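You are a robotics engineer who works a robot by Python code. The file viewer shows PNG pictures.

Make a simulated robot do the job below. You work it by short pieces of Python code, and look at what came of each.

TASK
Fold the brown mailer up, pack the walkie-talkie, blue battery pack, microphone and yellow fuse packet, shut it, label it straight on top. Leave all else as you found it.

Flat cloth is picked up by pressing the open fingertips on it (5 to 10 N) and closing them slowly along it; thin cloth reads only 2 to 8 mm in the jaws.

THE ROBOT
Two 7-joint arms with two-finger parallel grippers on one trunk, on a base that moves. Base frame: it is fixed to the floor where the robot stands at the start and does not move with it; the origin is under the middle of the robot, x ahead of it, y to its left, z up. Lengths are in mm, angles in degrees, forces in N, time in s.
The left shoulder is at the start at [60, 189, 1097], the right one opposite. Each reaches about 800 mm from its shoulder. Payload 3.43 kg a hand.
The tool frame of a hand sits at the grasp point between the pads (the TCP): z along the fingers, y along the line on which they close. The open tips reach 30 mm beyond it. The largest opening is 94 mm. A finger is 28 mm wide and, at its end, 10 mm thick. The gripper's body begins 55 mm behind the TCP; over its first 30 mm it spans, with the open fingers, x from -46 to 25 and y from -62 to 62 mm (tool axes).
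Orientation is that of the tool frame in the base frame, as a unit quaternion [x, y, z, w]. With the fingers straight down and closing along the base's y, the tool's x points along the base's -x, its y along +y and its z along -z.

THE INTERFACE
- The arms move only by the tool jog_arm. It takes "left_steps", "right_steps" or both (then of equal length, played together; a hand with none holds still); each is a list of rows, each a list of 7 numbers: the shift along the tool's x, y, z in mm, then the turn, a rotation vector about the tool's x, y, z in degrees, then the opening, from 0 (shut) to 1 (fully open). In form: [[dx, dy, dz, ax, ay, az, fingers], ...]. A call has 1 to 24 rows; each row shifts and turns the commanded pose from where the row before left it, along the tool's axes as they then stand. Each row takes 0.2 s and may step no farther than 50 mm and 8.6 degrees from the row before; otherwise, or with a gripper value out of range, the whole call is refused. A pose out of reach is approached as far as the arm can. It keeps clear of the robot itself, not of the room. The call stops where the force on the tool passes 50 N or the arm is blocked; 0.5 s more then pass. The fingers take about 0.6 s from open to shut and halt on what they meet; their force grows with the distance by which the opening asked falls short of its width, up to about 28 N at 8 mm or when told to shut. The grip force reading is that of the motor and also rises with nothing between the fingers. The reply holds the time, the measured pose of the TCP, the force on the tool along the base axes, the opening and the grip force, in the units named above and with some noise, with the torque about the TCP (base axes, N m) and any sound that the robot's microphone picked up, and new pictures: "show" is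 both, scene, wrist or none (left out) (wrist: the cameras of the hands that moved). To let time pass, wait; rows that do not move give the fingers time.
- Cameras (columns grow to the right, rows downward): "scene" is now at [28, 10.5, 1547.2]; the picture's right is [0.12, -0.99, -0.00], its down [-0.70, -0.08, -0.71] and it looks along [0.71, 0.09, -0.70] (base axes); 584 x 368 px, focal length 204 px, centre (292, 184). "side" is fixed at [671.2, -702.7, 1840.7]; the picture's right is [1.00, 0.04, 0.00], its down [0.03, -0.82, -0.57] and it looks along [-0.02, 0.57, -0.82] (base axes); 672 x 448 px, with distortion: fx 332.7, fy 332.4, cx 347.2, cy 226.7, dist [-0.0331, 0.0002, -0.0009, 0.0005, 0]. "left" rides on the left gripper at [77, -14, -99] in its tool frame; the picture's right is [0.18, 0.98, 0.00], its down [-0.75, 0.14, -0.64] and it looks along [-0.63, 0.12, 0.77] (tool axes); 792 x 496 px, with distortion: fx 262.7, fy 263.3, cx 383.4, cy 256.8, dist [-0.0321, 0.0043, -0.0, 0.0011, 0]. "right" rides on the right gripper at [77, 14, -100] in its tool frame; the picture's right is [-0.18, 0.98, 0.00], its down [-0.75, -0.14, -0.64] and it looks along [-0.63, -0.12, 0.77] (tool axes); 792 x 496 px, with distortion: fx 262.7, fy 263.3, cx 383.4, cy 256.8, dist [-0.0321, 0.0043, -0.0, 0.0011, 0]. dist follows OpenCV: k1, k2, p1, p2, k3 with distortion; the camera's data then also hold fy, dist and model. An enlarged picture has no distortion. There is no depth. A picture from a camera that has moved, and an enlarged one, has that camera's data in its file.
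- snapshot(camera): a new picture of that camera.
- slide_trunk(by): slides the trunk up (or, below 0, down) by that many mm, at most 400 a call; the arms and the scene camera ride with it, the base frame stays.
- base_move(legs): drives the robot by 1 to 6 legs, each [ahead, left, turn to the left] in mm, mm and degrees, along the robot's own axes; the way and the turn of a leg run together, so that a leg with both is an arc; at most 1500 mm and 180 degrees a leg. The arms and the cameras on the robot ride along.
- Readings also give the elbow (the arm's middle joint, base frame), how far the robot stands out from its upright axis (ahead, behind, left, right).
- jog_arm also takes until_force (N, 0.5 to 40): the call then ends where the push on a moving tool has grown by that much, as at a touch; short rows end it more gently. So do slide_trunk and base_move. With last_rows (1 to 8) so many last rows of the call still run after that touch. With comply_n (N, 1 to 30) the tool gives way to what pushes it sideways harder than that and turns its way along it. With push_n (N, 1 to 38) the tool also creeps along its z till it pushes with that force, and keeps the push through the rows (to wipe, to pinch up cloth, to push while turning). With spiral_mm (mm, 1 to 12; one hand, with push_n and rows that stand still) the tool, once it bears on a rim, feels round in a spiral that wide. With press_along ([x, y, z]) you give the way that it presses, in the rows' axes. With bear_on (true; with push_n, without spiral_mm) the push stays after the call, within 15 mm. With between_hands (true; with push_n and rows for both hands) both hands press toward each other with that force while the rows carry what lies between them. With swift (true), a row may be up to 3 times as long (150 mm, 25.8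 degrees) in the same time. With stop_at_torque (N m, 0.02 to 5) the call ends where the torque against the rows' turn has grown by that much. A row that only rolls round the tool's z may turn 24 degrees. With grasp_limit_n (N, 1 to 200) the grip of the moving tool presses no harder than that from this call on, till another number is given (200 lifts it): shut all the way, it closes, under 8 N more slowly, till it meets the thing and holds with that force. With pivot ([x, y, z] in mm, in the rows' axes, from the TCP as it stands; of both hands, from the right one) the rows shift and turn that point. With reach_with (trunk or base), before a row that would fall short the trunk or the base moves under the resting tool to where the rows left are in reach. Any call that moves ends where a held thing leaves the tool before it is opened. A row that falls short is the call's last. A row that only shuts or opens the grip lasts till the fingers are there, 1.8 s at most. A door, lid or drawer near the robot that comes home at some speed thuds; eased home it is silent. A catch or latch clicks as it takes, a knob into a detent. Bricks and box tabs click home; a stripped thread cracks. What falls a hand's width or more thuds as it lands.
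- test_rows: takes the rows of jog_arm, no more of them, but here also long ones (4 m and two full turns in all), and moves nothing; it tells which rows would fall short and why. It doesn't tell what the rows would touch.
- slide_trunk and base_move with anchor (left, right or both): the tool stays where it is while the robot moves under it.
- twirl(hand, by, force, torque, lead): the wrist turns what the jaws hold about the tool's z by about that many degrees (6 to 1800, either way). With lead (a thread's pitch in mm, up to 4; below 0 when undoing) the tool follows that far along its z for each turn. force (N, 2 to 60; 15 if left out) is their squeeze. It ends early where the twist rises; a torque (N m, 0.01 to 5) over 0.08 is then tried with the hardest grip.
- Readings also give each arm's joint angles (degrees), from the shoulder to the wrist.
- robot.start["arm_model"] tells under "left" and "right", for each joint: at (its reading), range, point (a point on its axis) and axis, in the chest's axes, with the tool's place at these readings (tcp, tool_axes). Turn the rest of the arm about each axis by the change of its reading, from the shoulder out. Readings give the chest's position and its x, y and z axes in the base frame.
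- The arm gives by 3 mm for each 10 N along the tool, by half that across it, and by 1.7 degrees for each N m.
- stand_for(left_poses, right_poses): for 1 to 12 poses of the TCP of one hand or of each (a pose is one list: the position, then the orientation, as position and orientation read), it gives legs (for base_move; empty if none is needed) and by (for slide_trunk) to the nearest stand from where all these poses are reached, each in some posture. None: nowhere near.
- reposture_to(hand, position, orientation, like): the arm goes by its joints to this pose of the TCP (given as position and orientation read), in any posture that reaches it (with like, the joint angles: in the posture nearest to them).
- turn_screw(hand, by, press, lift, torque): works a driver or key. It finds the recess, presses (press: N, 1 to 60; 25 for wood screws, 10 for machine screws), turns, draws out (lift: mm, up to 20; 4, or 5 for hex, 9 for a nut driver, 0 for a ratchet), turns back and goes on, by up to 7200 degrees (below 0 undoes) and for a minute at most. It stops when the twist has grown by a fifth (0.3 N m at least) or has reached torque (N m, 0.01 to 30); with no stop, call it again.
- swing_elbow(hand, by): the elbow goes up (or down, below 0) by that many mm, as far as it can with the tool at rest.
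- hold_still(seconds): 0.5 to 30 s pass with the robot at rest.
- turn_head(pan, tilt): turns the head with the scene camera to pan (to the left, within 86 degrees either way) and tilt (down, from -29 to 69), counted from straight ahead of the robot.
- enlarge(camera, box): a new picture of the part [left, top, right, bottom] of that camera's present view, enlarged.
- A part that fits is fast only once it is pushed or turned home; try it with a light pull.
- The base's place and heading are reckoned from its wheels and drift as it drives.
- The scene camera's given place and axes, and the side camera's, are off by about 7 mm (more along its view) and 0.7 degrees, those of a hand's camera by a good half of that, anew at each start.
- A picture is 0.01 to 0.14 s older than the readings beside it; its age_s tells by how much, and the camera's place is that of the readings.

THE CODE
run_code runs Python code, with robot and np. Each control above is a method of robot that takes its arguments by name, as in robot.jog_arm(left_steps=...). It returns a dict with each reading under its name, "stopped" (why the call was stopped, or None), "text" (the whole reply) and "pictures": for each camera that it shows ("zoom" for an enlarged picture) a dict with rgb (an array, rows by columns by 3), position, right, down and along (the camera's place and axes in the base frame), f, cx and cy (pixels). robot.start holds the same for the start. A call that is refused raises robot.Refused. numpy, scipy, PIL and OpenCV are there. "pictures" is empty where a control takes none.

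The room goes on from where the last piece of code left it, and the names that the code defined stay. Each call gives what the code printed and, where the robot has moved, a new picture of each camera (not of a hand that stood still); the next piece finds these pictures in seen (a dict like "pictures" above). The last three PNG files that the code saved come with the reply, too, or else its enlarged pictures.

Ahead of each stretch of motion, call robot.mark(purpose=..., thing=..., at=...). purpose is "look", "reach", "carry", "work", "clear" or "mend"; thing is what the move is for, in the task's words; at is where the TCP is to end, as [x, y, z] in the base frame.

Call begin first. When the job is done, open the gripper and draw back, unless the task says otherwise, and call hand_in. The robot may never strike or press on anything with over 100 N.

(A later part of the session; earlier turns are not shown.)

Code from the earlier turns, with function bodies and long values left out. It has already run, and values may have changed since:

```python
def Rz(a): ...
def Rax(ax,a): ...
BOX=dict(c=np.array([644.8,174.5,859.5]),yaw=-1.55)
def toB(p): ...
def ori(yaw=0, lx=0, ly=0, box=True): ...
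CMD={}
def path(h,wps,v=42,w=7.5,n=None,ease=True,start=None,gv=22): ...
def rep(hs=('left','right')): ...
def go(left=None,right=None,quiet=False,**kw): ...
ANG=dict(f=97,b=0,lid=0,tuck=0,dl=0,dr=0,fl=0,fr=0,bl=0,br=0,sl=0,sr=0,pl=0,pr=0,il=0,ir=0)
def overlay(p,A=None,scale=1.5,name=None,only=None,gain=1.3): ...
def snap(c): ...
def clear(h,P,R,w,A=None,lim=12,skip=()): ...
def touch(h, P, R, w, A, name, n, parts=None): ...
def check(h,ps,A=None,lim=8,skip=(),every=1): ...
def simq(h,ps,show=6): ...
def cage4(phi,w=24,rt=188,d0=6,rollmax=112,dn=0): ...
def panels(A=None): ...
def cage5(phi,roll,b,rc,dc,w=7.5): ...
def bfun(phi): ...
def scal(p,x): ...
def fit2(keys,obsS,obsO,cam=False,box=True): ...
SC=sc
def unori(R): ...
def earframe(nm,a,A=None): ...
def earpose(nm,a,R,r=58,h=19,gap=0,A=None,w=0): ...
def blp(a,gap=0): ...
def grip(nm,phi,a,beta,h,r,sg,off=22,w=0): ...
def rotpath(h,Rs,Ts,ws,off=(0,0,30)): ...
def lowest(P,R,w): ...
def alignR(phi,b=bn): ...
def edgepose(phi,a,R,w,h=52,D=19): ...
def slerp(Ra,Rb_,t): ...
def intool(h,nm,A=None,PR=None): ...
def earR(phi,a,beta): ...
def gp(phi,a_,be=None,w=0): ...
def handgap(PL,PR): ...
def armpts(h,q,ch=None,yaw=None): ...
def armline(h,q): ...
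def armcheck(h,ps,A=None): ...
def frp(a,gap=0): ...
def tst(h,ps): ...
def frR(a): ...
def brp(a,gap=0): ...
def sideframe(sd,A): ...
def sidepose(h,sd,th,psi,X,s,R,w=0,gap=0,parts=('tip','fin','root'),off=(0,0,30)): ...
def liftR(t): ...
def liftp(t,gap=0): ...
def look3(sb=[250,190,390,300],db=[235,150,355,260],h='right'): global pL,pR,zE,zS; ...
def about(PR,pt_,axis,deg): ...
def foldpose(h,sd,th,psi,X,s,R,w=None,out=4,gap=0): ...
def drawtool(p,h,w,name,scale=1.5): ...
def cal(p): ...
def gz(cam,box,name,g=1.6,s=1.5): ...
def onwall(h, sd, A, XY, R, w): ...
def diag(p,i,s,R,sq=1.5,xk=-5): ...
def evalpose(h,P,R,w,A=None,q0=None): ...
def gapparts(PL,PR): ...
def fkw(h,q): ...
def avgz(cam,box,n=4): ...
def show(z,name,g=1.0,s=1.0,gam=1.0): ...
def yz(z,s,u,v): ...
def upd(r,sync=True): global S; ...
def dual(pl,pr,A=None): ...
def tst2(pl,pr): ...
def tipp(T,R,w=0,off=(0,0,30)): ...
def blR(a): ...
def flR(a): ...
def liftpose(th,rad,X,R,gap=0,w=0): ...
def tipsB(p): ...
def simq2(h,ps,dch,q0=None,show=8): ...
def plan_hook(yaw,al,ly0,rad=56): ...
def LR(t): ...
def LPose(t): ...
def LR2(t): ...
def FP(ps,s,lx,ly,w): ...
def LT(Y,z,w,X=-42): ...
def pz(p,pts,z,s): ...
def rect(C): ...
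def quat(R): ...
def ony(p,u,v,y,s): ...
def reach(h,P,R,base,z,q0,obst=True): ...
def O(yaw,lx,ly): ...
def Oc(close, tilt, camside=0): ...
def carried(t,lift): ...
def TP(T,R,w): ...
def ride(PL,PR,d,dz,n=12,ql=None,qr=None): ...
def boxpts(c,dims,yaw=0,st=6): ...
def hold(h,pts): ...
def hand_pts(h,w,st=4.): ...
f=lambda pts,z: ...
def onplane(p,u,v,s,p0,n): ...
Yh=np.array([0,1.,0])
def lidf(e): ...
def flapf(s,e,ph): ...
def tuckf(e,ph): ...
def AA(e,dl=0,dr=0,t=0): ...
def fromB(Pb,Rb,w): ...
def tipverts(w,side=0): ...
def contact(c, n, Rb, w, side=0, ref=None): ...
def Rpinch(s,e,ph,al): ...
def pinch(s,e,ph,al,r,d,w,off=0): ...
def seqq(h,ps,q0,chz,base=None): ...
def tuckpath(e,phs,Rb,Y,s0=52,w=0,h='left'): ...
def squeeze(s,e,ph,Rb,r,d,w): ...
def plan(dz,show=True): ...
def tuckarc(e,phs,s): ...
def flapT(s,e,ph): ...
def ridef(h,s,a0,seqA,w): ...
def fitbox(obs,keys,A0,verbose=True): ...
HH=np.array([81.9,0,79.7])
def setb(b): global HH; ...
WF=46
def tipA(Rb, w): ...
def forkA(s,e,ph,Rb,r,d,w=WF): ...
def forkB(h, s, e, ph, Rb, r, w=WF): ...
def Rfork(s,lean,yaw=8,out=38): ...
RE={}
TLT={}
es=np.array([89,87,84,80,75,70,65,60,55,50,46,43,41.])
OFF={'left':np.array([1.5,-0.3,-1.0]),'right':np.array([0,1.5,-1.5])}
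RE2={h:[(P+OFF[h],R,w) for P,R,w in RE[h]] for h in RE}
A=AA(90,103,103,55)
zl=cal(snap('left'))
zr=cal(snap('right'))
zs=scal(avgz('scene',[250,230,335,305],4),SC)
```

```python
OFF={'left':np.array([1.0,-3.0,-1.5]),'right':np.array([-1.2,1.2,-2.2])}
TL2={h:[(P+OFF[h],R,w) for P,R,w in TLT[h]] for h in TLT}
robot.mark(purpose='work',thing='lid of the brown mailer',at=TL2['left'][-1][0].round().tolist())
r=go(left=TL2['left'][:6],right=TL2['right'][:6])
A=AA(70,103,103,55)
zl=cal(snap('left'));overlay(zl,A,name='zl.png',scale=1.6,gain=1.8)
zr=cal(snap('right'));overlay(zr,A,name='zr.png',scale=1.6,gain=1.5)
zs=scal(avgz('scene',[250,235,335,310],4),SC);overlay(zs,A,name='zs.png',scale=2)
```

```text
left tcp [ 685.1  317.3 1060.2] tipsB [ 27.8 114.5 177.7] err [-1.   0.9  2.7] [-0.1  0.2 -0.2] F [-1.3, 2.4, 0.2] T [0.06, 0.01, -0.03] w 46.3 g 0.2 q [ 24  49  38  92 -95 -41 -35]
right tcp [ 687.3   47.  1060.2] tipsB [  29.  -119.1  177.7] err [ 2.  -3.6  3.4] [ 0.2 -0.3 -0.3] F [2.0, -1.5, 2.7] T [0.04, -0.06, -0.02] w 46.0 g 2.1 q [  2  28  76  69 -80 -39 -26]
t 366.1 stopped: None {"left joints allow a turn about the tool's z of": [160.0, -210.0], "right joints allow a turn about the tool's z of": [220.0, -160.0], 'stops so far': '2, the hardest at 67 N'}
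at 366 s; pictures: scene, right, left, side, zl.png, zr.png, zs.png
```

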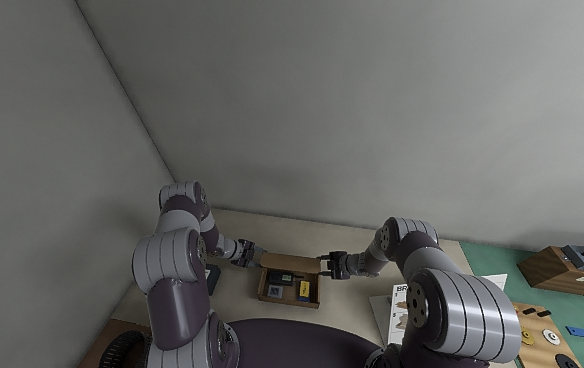

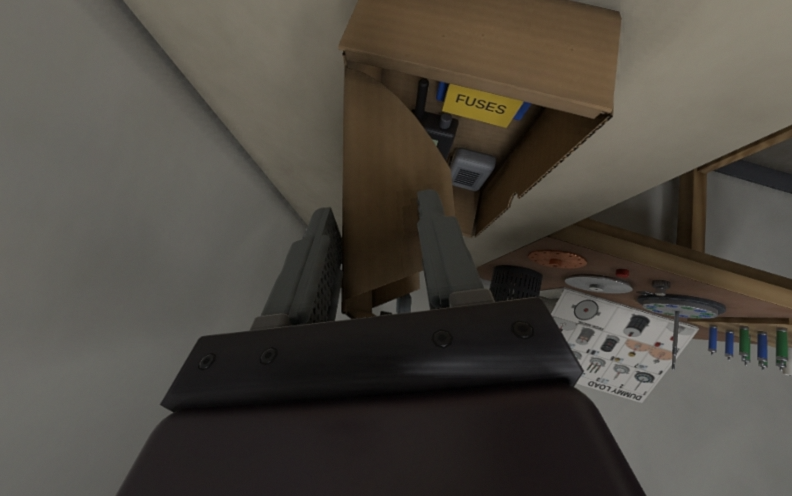

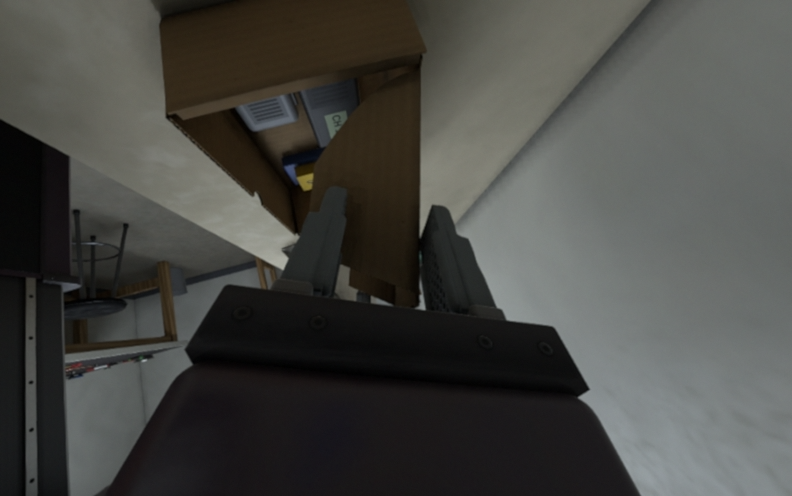

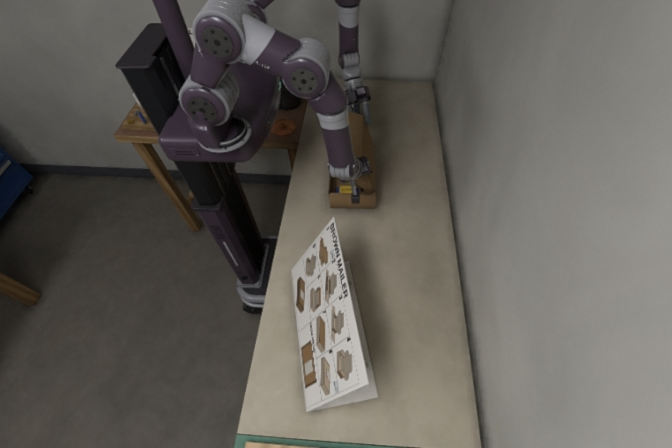

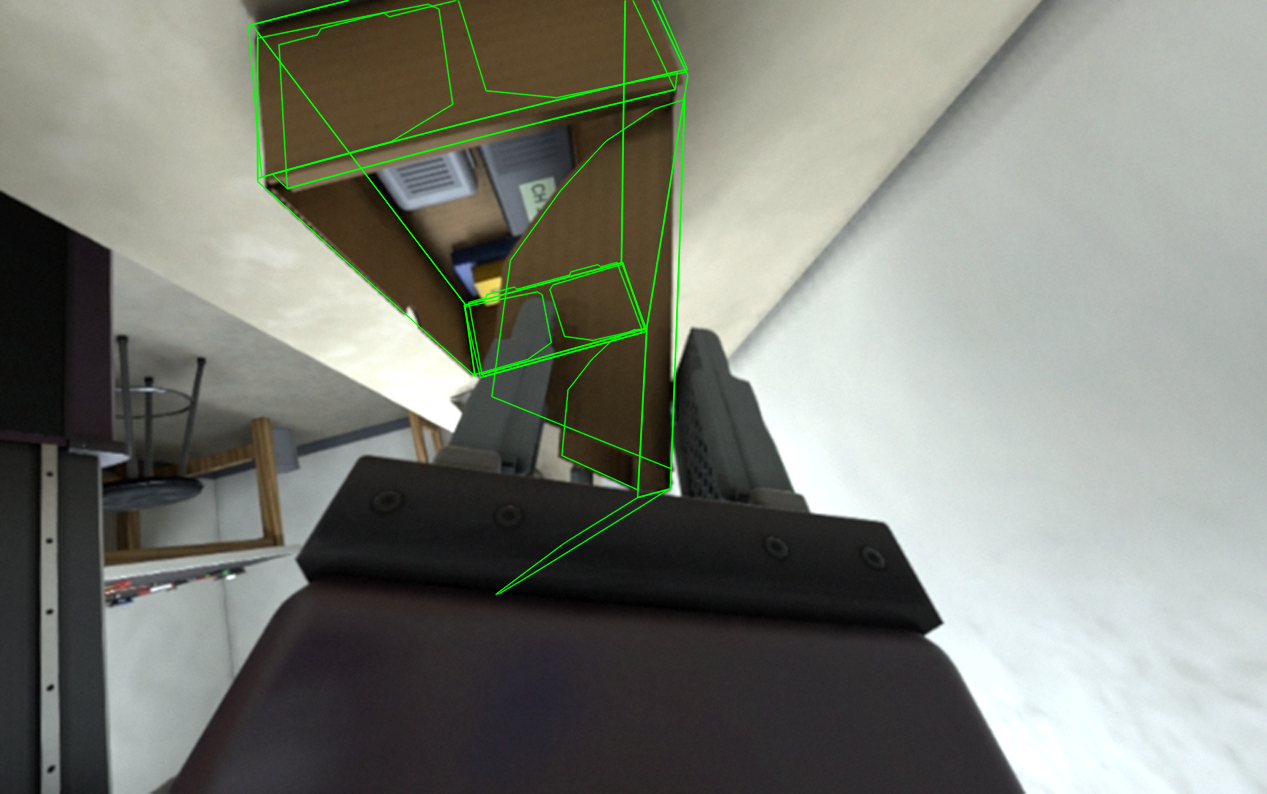

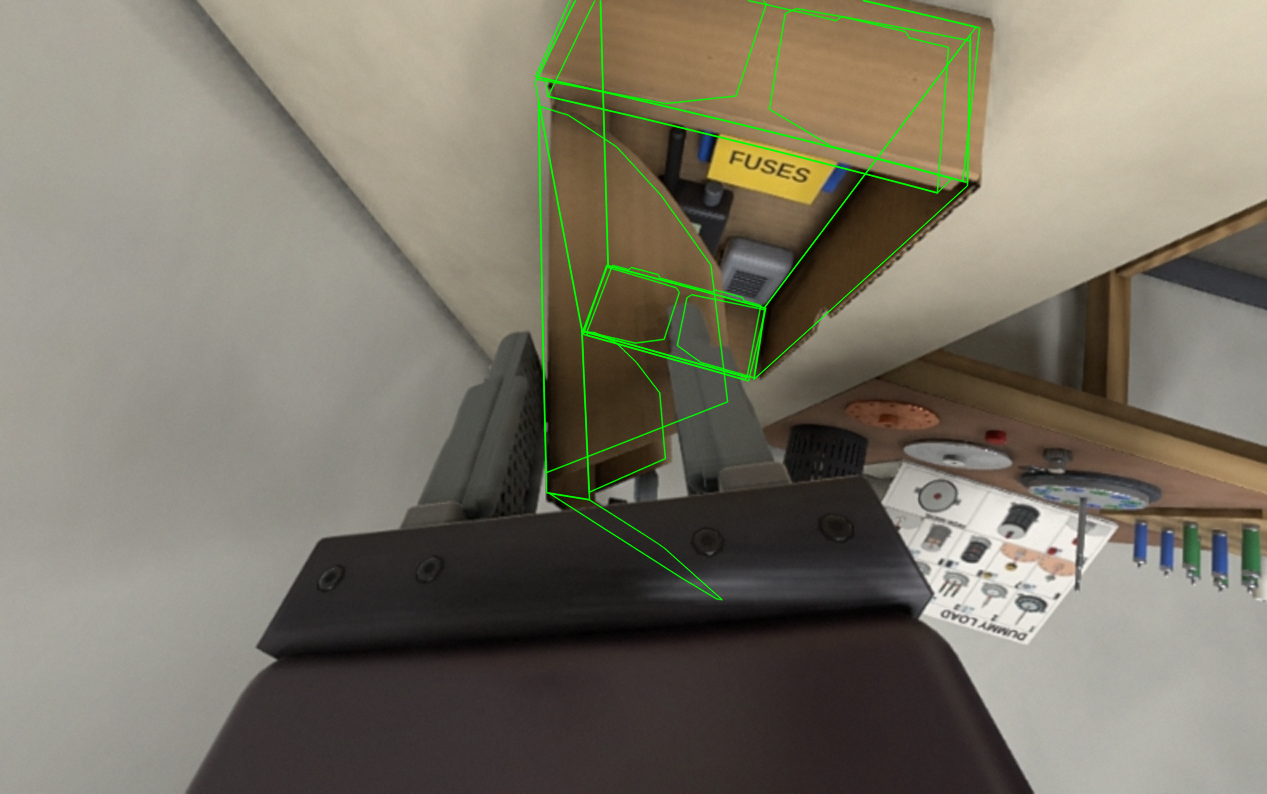

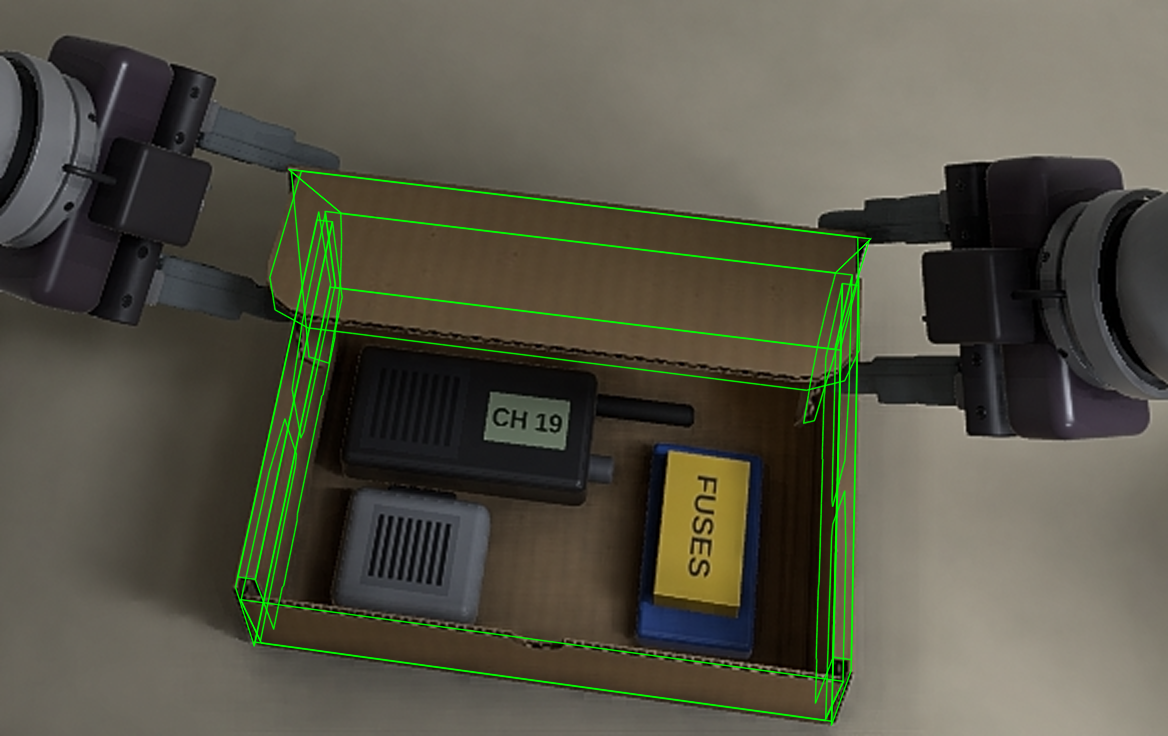

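```python
r=go(left=[(P+[-0.5,0,0],R,w) for P,R,w in TL2['left'][6:]],right=[(P+[-1,1.5,0],R,w) for P,R,w in TL2['right'][6:]])
setb(90);A=AA(42,102,102,55)
zl=cal(snap('left'));overlay(zl,A,name='zl.png',scale=1.6,gain=1.8)
zr=cal(snap('right'));overlay(zr,A,name='zr.png',scale=1.6,gain=1.5)
zs=scal(avgz('scene',[250,240,335,315],4),SC);overlay(zs,A,name='zs.png',scale=2)
```

```text
left tcp [ 644.8  317.5 1008.3] tipsB [ -5.4 114.9 129.2] err [-0.2  1.3  0.8] [-0.1  0.1 -0.3] F [-0.1, 1.7, 1.4] T [-0.01, -0.03, -0.02] w 46.5 g 0.8 q [ 33  54  55  84 -75 -52 -76]
right tcp [ 644.6   50.1 1009. ] tipsB [  -6.9 -115.7  130. ] err [ 0.9 -1.8  2.2] [ 0.1 -0.1  0.2] F [0.1, -1.1, 0.6] T [-0.03, -0.09, 0.04] w 46.0 g 1.8 q [  3  36  88  64 -51 -55 -68]
t 368.0 stopped: None {"left joints allow a turn about the tool's z of": [110.0, -260.0], "right joints allow a turn about the tool's z of": [250.0, -100.0], 'stops so far': '2, the hardest at 67 N'}
at 368 s; pictures: scene, right, left, side, zl.png, zr.png, zs.png
```

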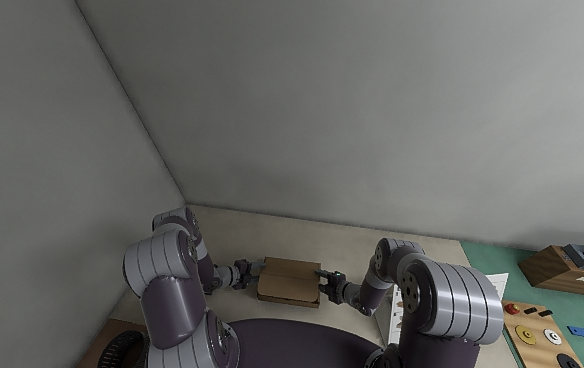

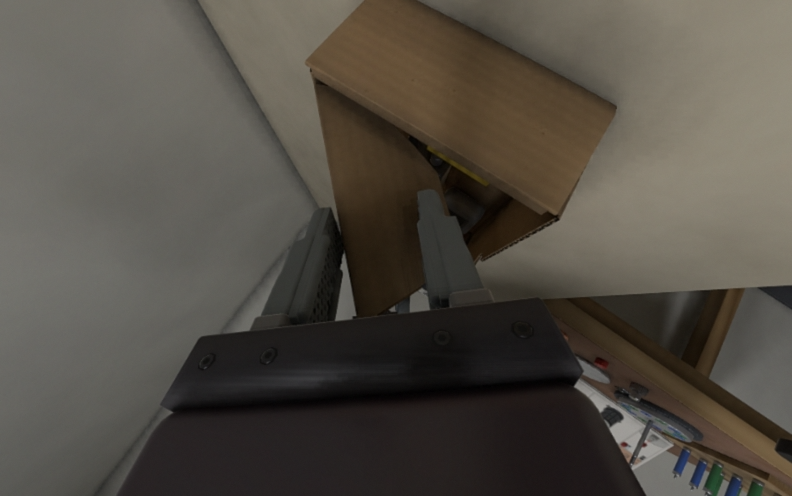

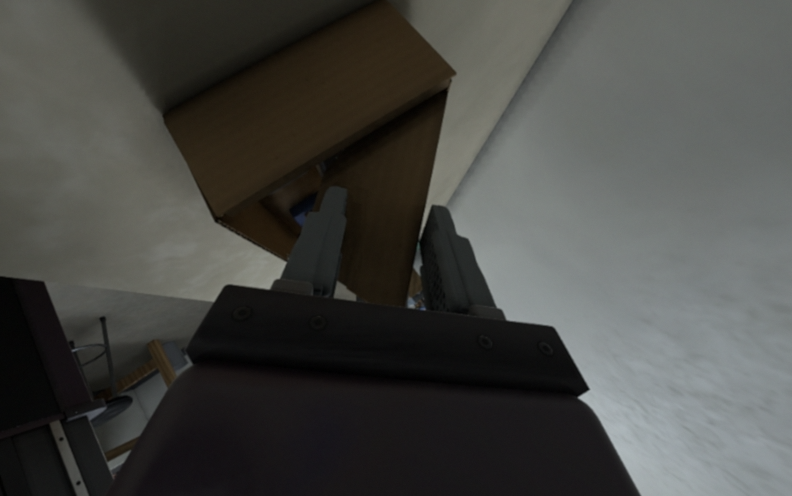

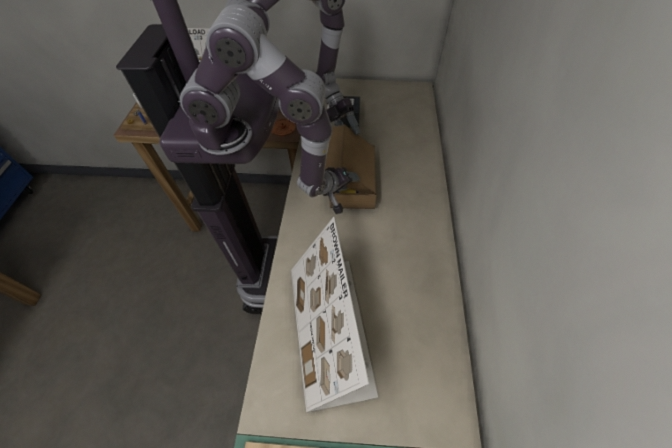

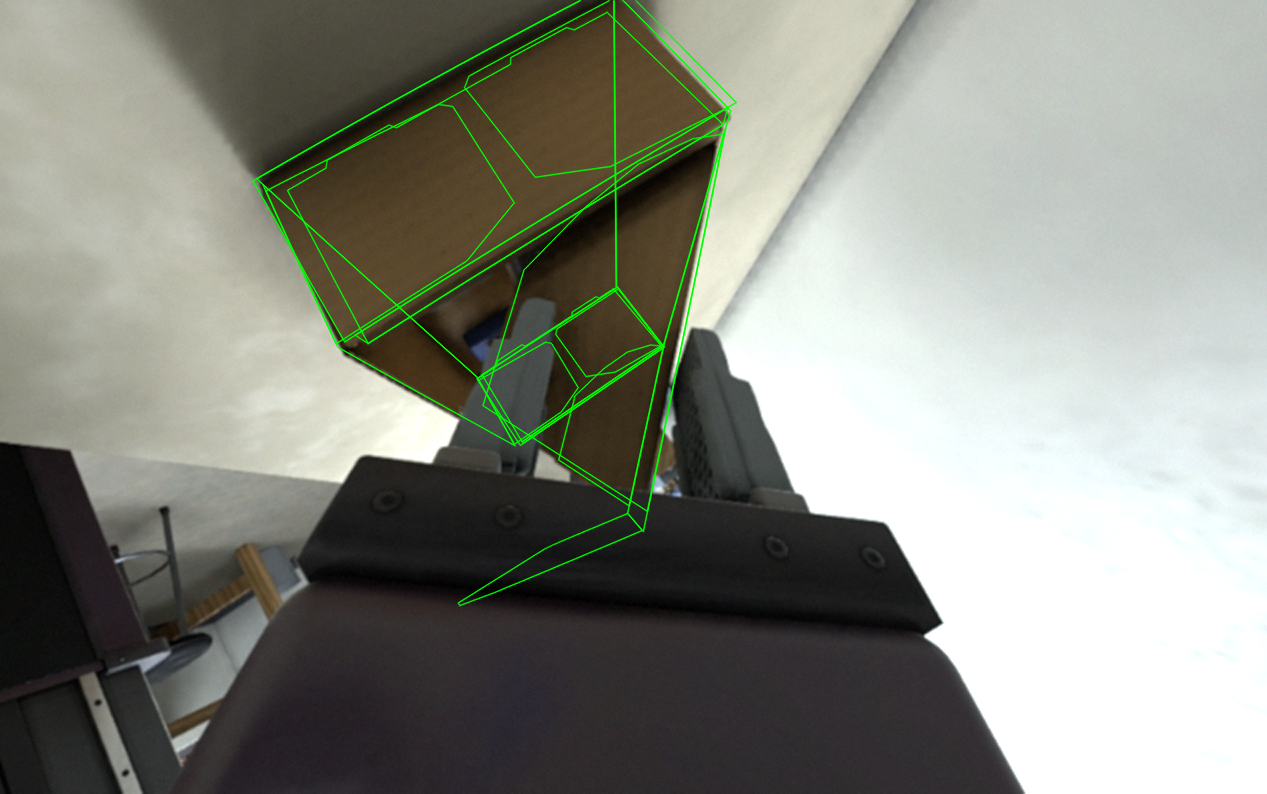

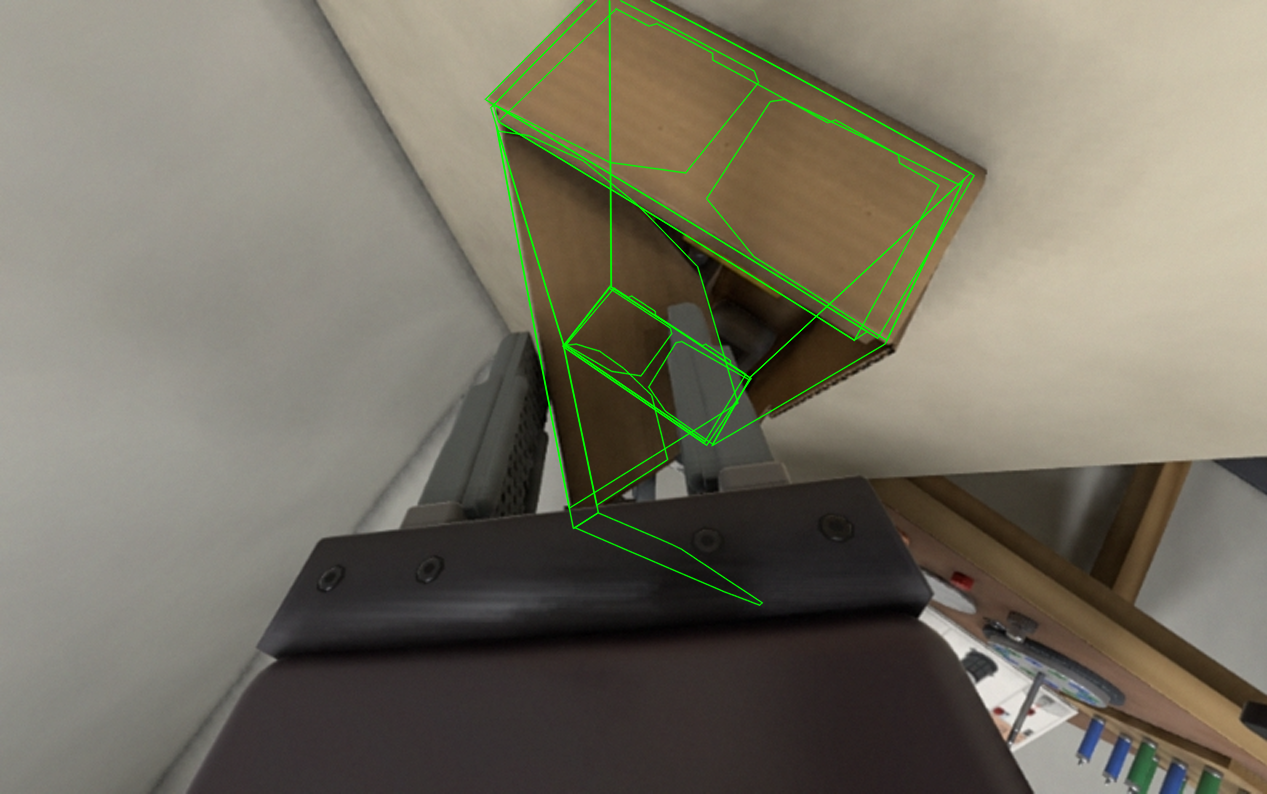

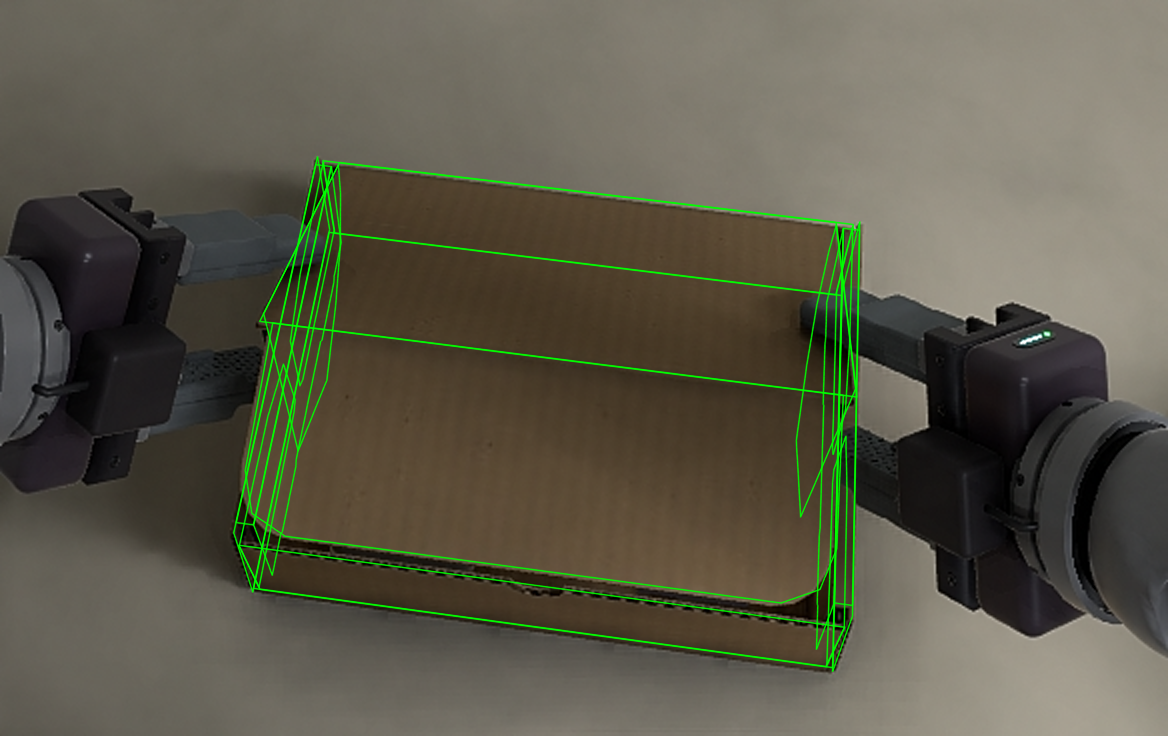

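```python
BOX['c']=np.array([664.0,184.0,859.8]);ANG.update(dl=90,dr=90,lid=48,tuck=55)
def Rstr(lean,out=18): return Rax([0,1,0],-lean)@ori(-90,0,out,box=False)
def straddle(e,ph,lean,sA,Y=5,out=18):
    Rb=Rstr(lean,out);side=-1 if Rb[0,1]>0 else 1;o,a,n=tuckf(e,ph);ur,ud=lidf(e);w=60.
    for _ in range(4):
        Pb=contact(o+sA*a+Y*Yh,n,Rb,w,side,(14,side*w/2,30))
        V=Pb+tipverts(w,-side)@Rb.T;gap=((V-HH)@-ud).min()-1.4;w-=gap/((-side*Rb[:,1])@-ud)
    Pb=contact(o+sA*a+Y*Yh,n,Rb,w,side,(14,side*w/2,30));cB=Pb+Rb@np.array([14,-side*w/2,30])
    return fromB(Pb,Rb,w),(cB-HH)@ur
KS=[(42,55,-8,46),(41,63,-3,46),(40,71,2,46),(38.5,79,7,46),(37,87,12,46),(35.5,95,16,46),(34,103,20,46),(32.5,110,24,46),(29,110,26,45),(25.5,110,28,44),(22,109,30,43),(19.5,108,31,42)]
ST=[]
for e,ph,ln,sA in KS:
    p,rB=straddle(e,ph,ln,sA);ST.append(p);o,a,n=tuckf(e,ph);print(e,ph,'w',round(p[2],1),'rB',round(rB),'tuck tip',(o+72.5*a).round()[[0,2]],clear('left',*p,AA(e,90,90,ph),lim=14))
q=simq('left',ST,12)
```

```text
42 55 w 68.5 rB 130 tuck tip [-108.  170.] {'lid': (-0.0, 'tip+'), 'tuck': (0.0, 'tip-')}
41 63 w 67.8 rB 128 tuck tip [-106.  157.] {'lid': (0.0, 'tip+'), 'tuck': (-0.0, 'tip-')}
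40 71 w 66.4 rB 127 tuck tip [-103.  145.] {'lid': (-0.0, 'tip+'), 'tuck': (-0.0, 'tip-')}
38.5 79 w 64.9 rB 124 tuck tip [-99. 132.] {'lid': (-0.0, 'tip+'), 'tuck': (-0.0, 'tip-')}
37 87 w 62.6 rB 122 tuck tip [-93. 120.] {'lid': (-0.0, 'tip+'), 'tuck': (-0.0, 'tip-')}
35.5 95 w 60.5 rB 119 tuck tip [-85. 110.] {'lid': (-0.0, 'tip+'), 'tuck': (0.0, 'tip-')}
34 103 w 57.5 rB 117 tuck tip [-77. 101.] {'lid': (-0.0, 'tip+'), 'tuck': (0.0, 'tip-')}
32.5 110 w 54.1 rB 115 tuck tip [-69.  95.] {'lid': (-0.0, 'tip+'), 'tuck': (0.0, 'tip-')}
29 110 w 53.9 rB 115 tuck tip [-70.  86.] {'lid': (-0.0, 'tip+'), 'tuck': (0.0, 'tip-')}
25.5 110 w 53.8 rB 114 tuck tip [-70.  76.] {'lid': (-0.0, 'tip+'), 'tuck': (0.0, 'tip-')}
22 109 w 53.9 rB 114 tuck tip [-70.  67.] {'lid': (0.0, 'tip+'), 'tuck': (0.0, 'tip-')}
19.5 108 w 54.1 rB 114 tuck tip [-71.  61.] {'lid': (-0.0, 'tip+'), 'f': (8.8, 'tip-'), 'tuck': (-0.0, 'tip-')}
    0 [-12  51  18 114 -93 -19  16   0]
    1 [-13  42  35 107 -75 -19  -2   0]
    2 [-14  34  50 100 -60 -20 -17   0]
    3 [-15  28  62  94 -46 -22 -30   0]
    4 [-16  24  70  90 -34 -26 -42   0]
    5 [-17  24  75  88 -26 -30 -50   0]
    6 [-18  24  79  86 -20 -34 -56   0]
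    7 [-20  25  82  84 -15 -40 -60   0]
    8 [-21  26  84  82 -12 -43 -62   0]
    9 [-22  29  85  80 -10 -46 -64   0]
    10 [-23  31  87  77  -8 -50 -65   0]
    11 [-23  33  88  76  -6 -51 -66   0]
    max step [ 1.2  8.8 16.5  6.8 17.8  5.2 17.9] max err 0.0
at 368 s; pictures: none, as the robot has not moved
```

```python
WS=54
def strA(e,ph,lean,sA,Y=5,out=22,w=WS):
    Rb=Rstr(lean,out);side=-1 if Rb[0,1]>0 else 1;o,a,n=tuckf(e,ph)
    return fromB(contact(o+sA*a+Y*Yh,n,Rb,w,side,(14,side*w/2,30)),Rb,w)
p0=strA(42,55,14,46);P,R=CMD['left']
A1=[(P+[0,6,0],R,WF),(P+[0,16,2],R,WF)]
A2=path('left',[(P+[-4,34,40],slerp(R,p0[1],0.2),WF),(P+[-20,15,105],slerp(R,p0[1],0.6),WF),(p0[0]+[0,30,30],p0[1],WF),(p0[0]+[0,0,6],p0[1],WF)],start=A1[-1],v=32)
A2=[(a,b,WF if i<3 else WS) for i,(a,b,c) in enumerate(A2)]
check('left',A1,AA(42,90,90,55),lim=16);check('left',A2,AA(42,90,90,55),lim=16);check('left',A2,AA(46,90,90,55),lim=16);simq('left',A1+A2,5)
Pr,Rr=CMD['right'];RR=[(Pr+[0,-4,0],Rr,WF),(Pr+[0,-8,0],Rr,WF)]
check('right',RR[-1:],AA(42,90,90,55),lim=16)
KS=[(42,58),(42,66),(42,75),(41.7,84),(41.4,93),(41,101),(40.5,107),(40,110)]
T1=[strA(e,ph,14+1.5*(42-e),46) for e,ph in KS]
for p,(e,ph) in zip(T1,KS): print(e,ph,clear('left',*p,AA(e,90,90,ph),lim=14),clear('right',*RR[-1],AA(e,90,90,ph),lim=14).get('tuck'))
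dual(A1+A2+T1,[RR[-1]]*(len(A1+A2+T1)));print(tst('left',A1+A2+T1))
```

```text
left 2 rows; near: {'lid': (-0.6, 'tip+', 0), 'dl': (-1.4, 'tip-', 0)}
left 10 rows; near: {'lid': (9.0, 'tip+', 0), 'dl': (8.8, 'tip-', 0), 'tuck': (5.8, 'tip-', 9)}
left 10 rows; near: {'lid': (0.9, 'tip+', 9), 'dl': (3.0, 'tip+', 0), 'tuck': (-1.4, 'tip-', 9)}
    0 [ 34  55  55  83 -76 -52 -76   0]
    3 [ 37  46  52  92 -80 -46 -70   0]
    6 [ 23  25  51 112 -66 -36 -58   0]
    8 [  5  21  55 114 -48 -34 -53   0]
    11 [-13  25  57 109 -34 -34 -47   0]
    max step [10.   8.6  2.5  8.5  9.5  4.3  5.6] max err 0.0
right 1 rows; near: {'dr': (-1.3, 'tip+', 0), 'lid': (-1.2, 'tip-', 0)}
42 58 {'lid': (5.1, 'tip+'), 'tuck': (-0.0, 'tip-')} None
42 66 {'lid': (1.9, 'tip+'), 'tuck': (0.0, 'tip-')} None
42 75 {'lid': (-0.7, 'tip+'), 'tuck': (-0.0, 'tip-')} None
41.7 84 {'lid': (-1.3, 'tip+'), 'tuck': (-0.0, 'tip-')} None
41.4 93 {'lid': (-1.1, 'tip+'), 'tuck': (-0.0, 'tip-')} None
41 101 {'lid': (-1.0, 'tip+'), 'tuck': (-0.0, 'tip-')} None
40.5 107 {'lid': (-0.6, 'tip+'), 'tuck': (0.0, 'tip-')} None
40 110 {'lid': (0.2, 'tip+'), 'tuck': (-0.0, 'tip-')} None
  arms, hands, L-lid, R-lid, R-sign [230.  87. 133. 137.  69.] [12 19 19  0  2]
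every row is in reach
at 368 s; pictures: scene, side
```

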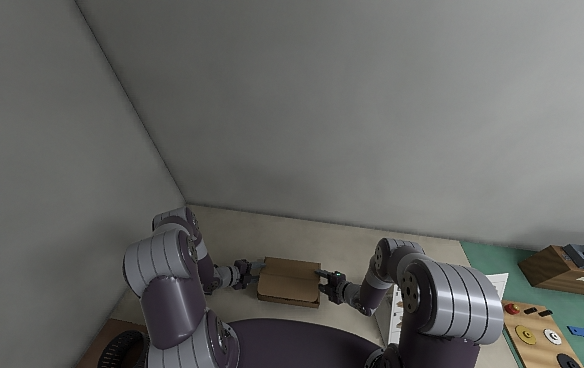

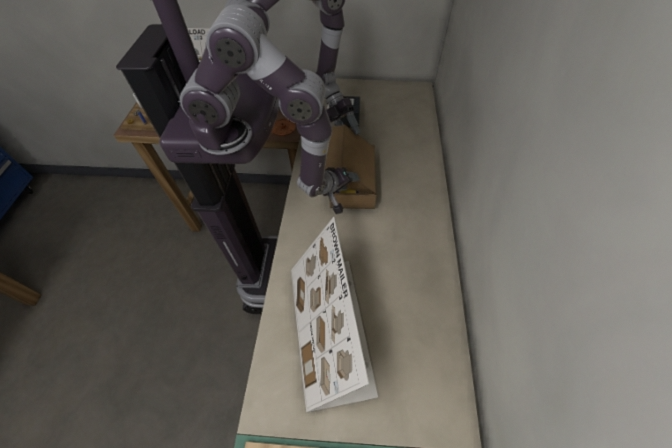

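```python
p0=strA(42,55,18,46)
A2=path('left',[(P+[-4,34,40],slerp(R,p0[1],0.2),WF),(P+[-20,15,105],slerp(R,p0[1],0.6),WF),(p0[0]+[0,30,32],p0[1],WF),(p0[0]+[0,0,9],p0[1],WF)],start=A1[-1],v=32)
A2=[(a,b,WF if i<3 else WS) for i,(a,b,c) in enumerate(A2)]
robot.mark(purpose='reach',thing='tuck flap of the brown mailer',at=p0[0].round().tolist())
r=go(left=A1+A2,right=[(Pr+[0,-4,0],Rr,WF),(Pr+[0,-9,0],Rr,WF)])
A=AA(42,90,90,55)
zl=cal(snap('left'));overlay(zl,A,name='zl.png',scale=1.6,gain=1.8)
zr=cal(snap('right'));overlay(zr,A,name='zr.png',scale=1.6,gain=1.5)
zd=cal(avgz('side',[300,110,400,220],3));overlay(zd,A,name='zd.png',scale=2)
```

```text
left tcp [ 595.5  188.4 1089.7] tipsB [-59.9  -6.5 203.4] err [-1.4  1.5  2.7] [ 0.  -0.  -0.1] F [0.4, 0.4, 0.0] T [-0.01, 0.01, 0.03] w 54.0 g 0.0 q [-13  20  62 110 -29 -38 -53]
right tcp [ 643.2   41.3 1007.5] tipsB [  -7.7 -124.2  128.4] err [-0.5 -1.6  0.7] [0.1 0.1 0.1] F [1.6, -0.1, 2.8] T [0.04, -0.02, -0.03] w 46.3 g 1.7 q [  5  38  85  66 -52 -56 -70]
t 371.0 stopped: None {"left joints allow a turn about the tool's z of": [140.0, -230.0], "right joints allow a turn about the tool's z of": [250.0, -100.0], 'stops so far': '2, the hardest at 67 N'}
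at 371 s; pictures: scene, right, left, side, zl.png, zr.png, zd.png
```

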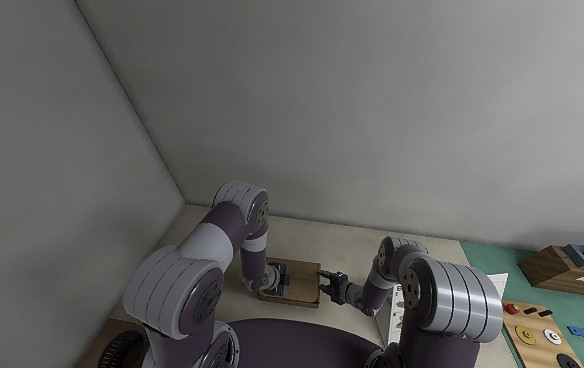

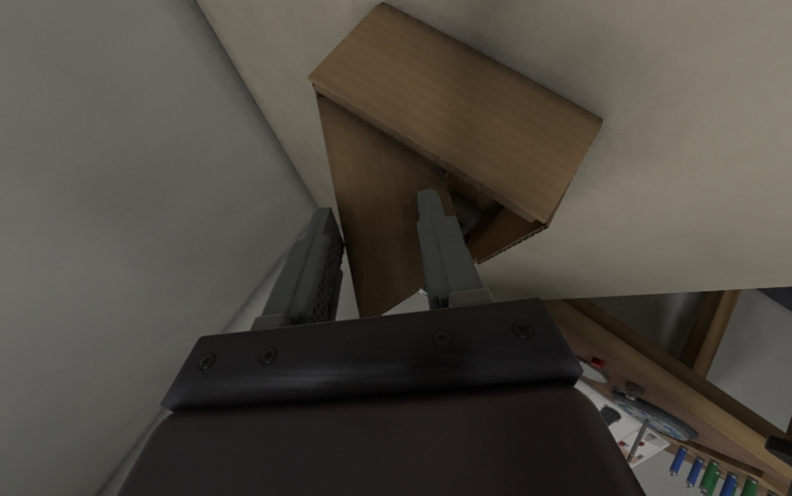

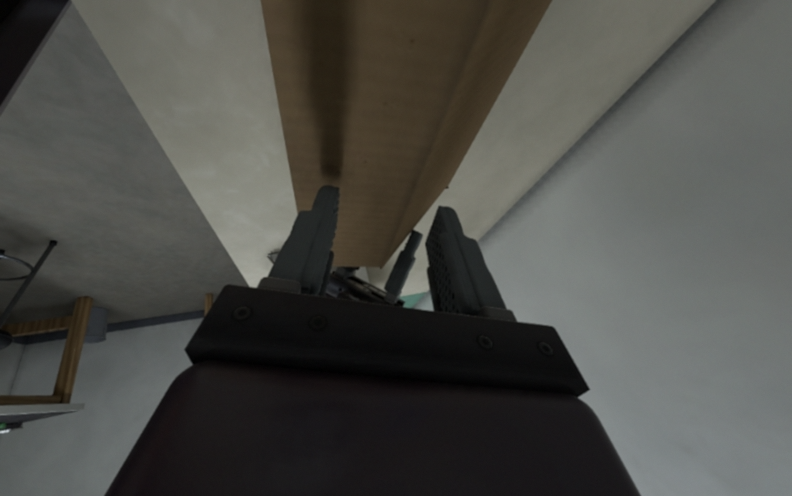

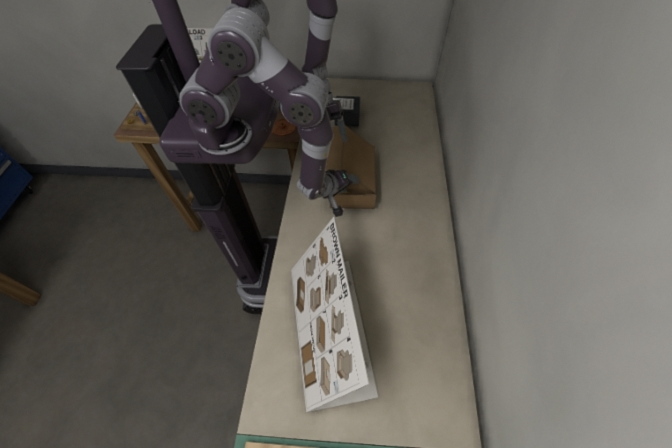

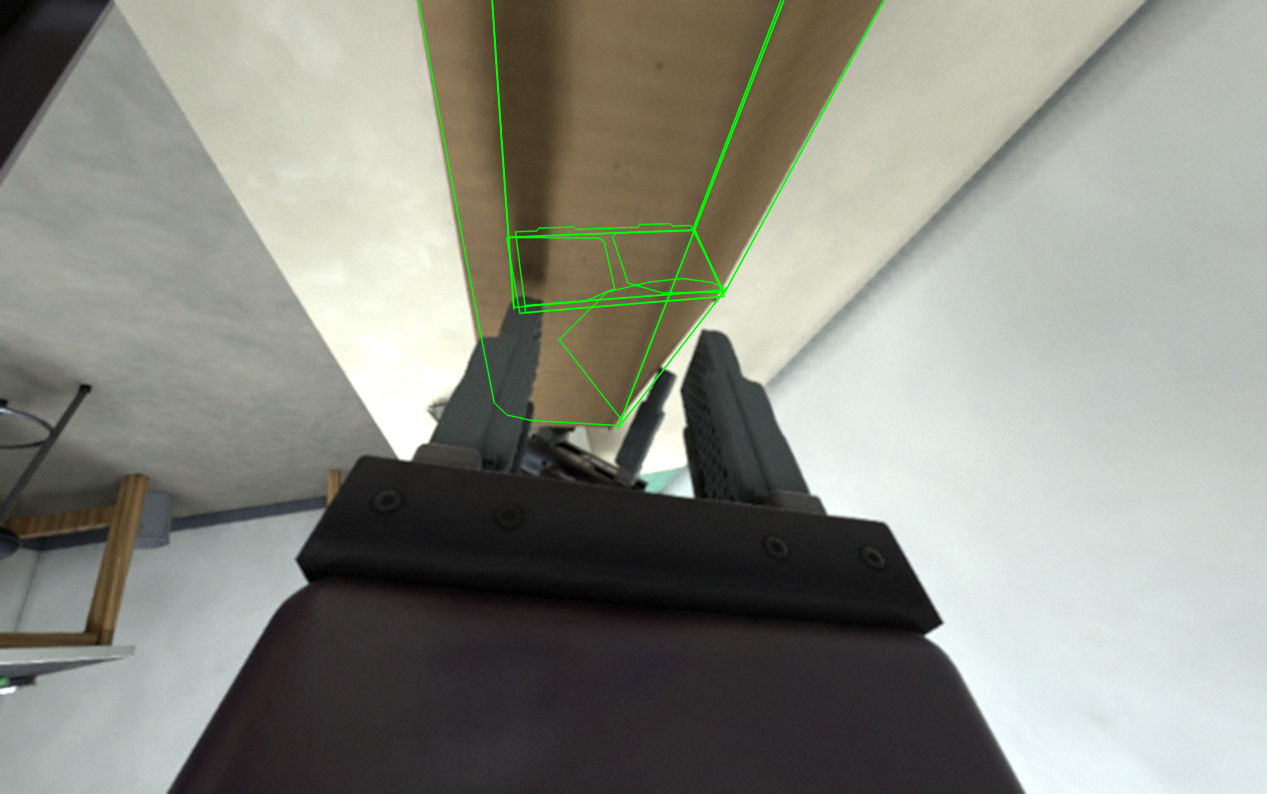

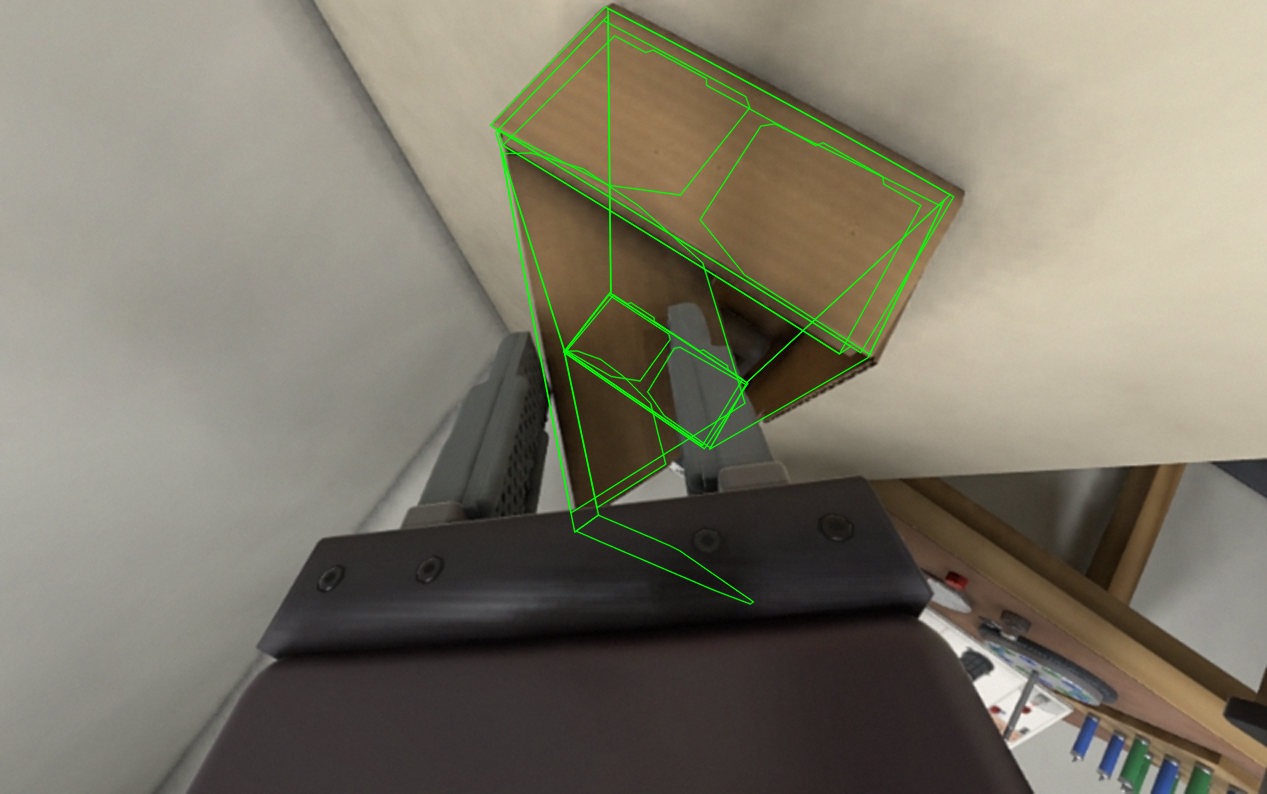

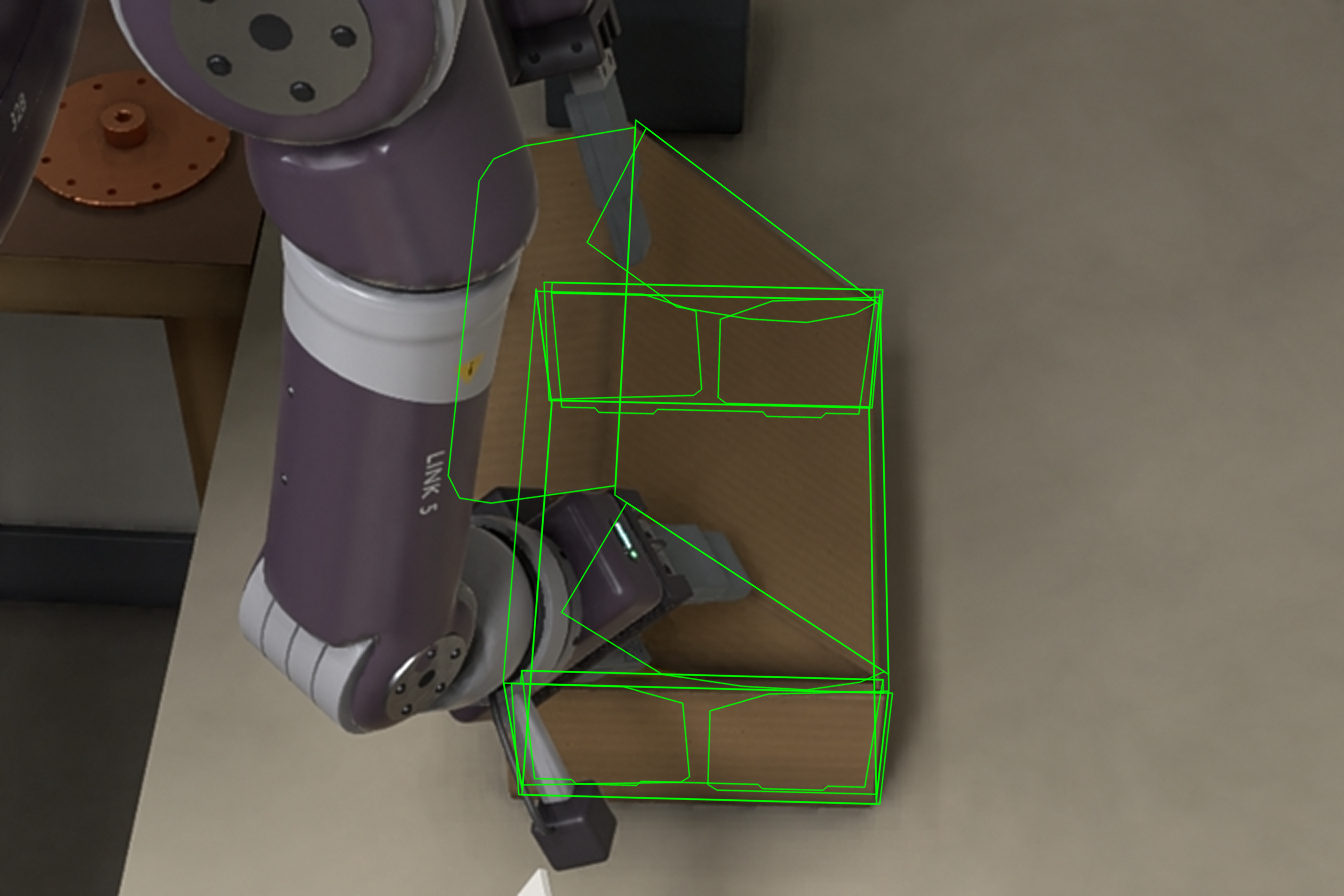

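```python
BOX['c']=np.array([662.8,183.6,859.8]);OL=np.array([1.0,-1.0,-2.5])
KS=[(41,56),(41,63),(41,72),(40.6,81),(40,90),(39.3,98),(38.4,105),(37.3,109),(36,111)]
T1=[strA(e,ph,18+1.2*(41-e),46) for e,ph in KS];T1=[(P+OL,R,w) for P,R,w in T1]
robot.mark(purpose='work',thing='tuck flap of the brown mailer',at=T1[-1][0].round().tolist())
r=go(left=T1);rep(['right'])
A=AA(37,90,90,110)
zl=cal(snap('left'));overlay(zl,A,name='zl.png',scale=1.6,gain=1.8)
zr=cal(snap('right'));overlay(zr,A,name='zr.png',scale=1.6,gain=1.5)
zd=cal(avgz('side',[300,110,400,220],3));overlay(zd,A,name='zd.png',scale=2)
```

```text
left tcp [ 612.4  185.2 1029.6] tipsB [-39.1  -9.4 144.4] err [-1.6 -0.4  1.6] [-0.1  0.1  0. ] F [-3.2, -0.9, 3.0] T [-0.03, 0.07, 0.01] w 54.6 g 1.7 q [-14  33  68  95 -22 -47 -61]
t 373.2 stopped: None {"left joints allow a turn about the tool's z of": [120.0, -230.0], 'stops so far': '2, the hardest at 67 N'}
right tcp [ 643.4   41.1 1009. ] tipsB [  -6.3 -124.1  129.9] err [-0.3 -1.8  2.2] [-0.   0.1  0.1] F [0.4, -1.8, 0.0] T [-0.08, 0.02, 0.01] w 45.6 g 0.2 q [  5  38  85  66 -52 -55 -70]
t 373.2 stopped: None {"left joints allow a turn about the tool's z of": [120.0, -230.0], 'stops so far': '2, the hardest at 67 N'}
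at 373 s; pictures: scene, left, side, zl.png, zr.png, zd.png
```

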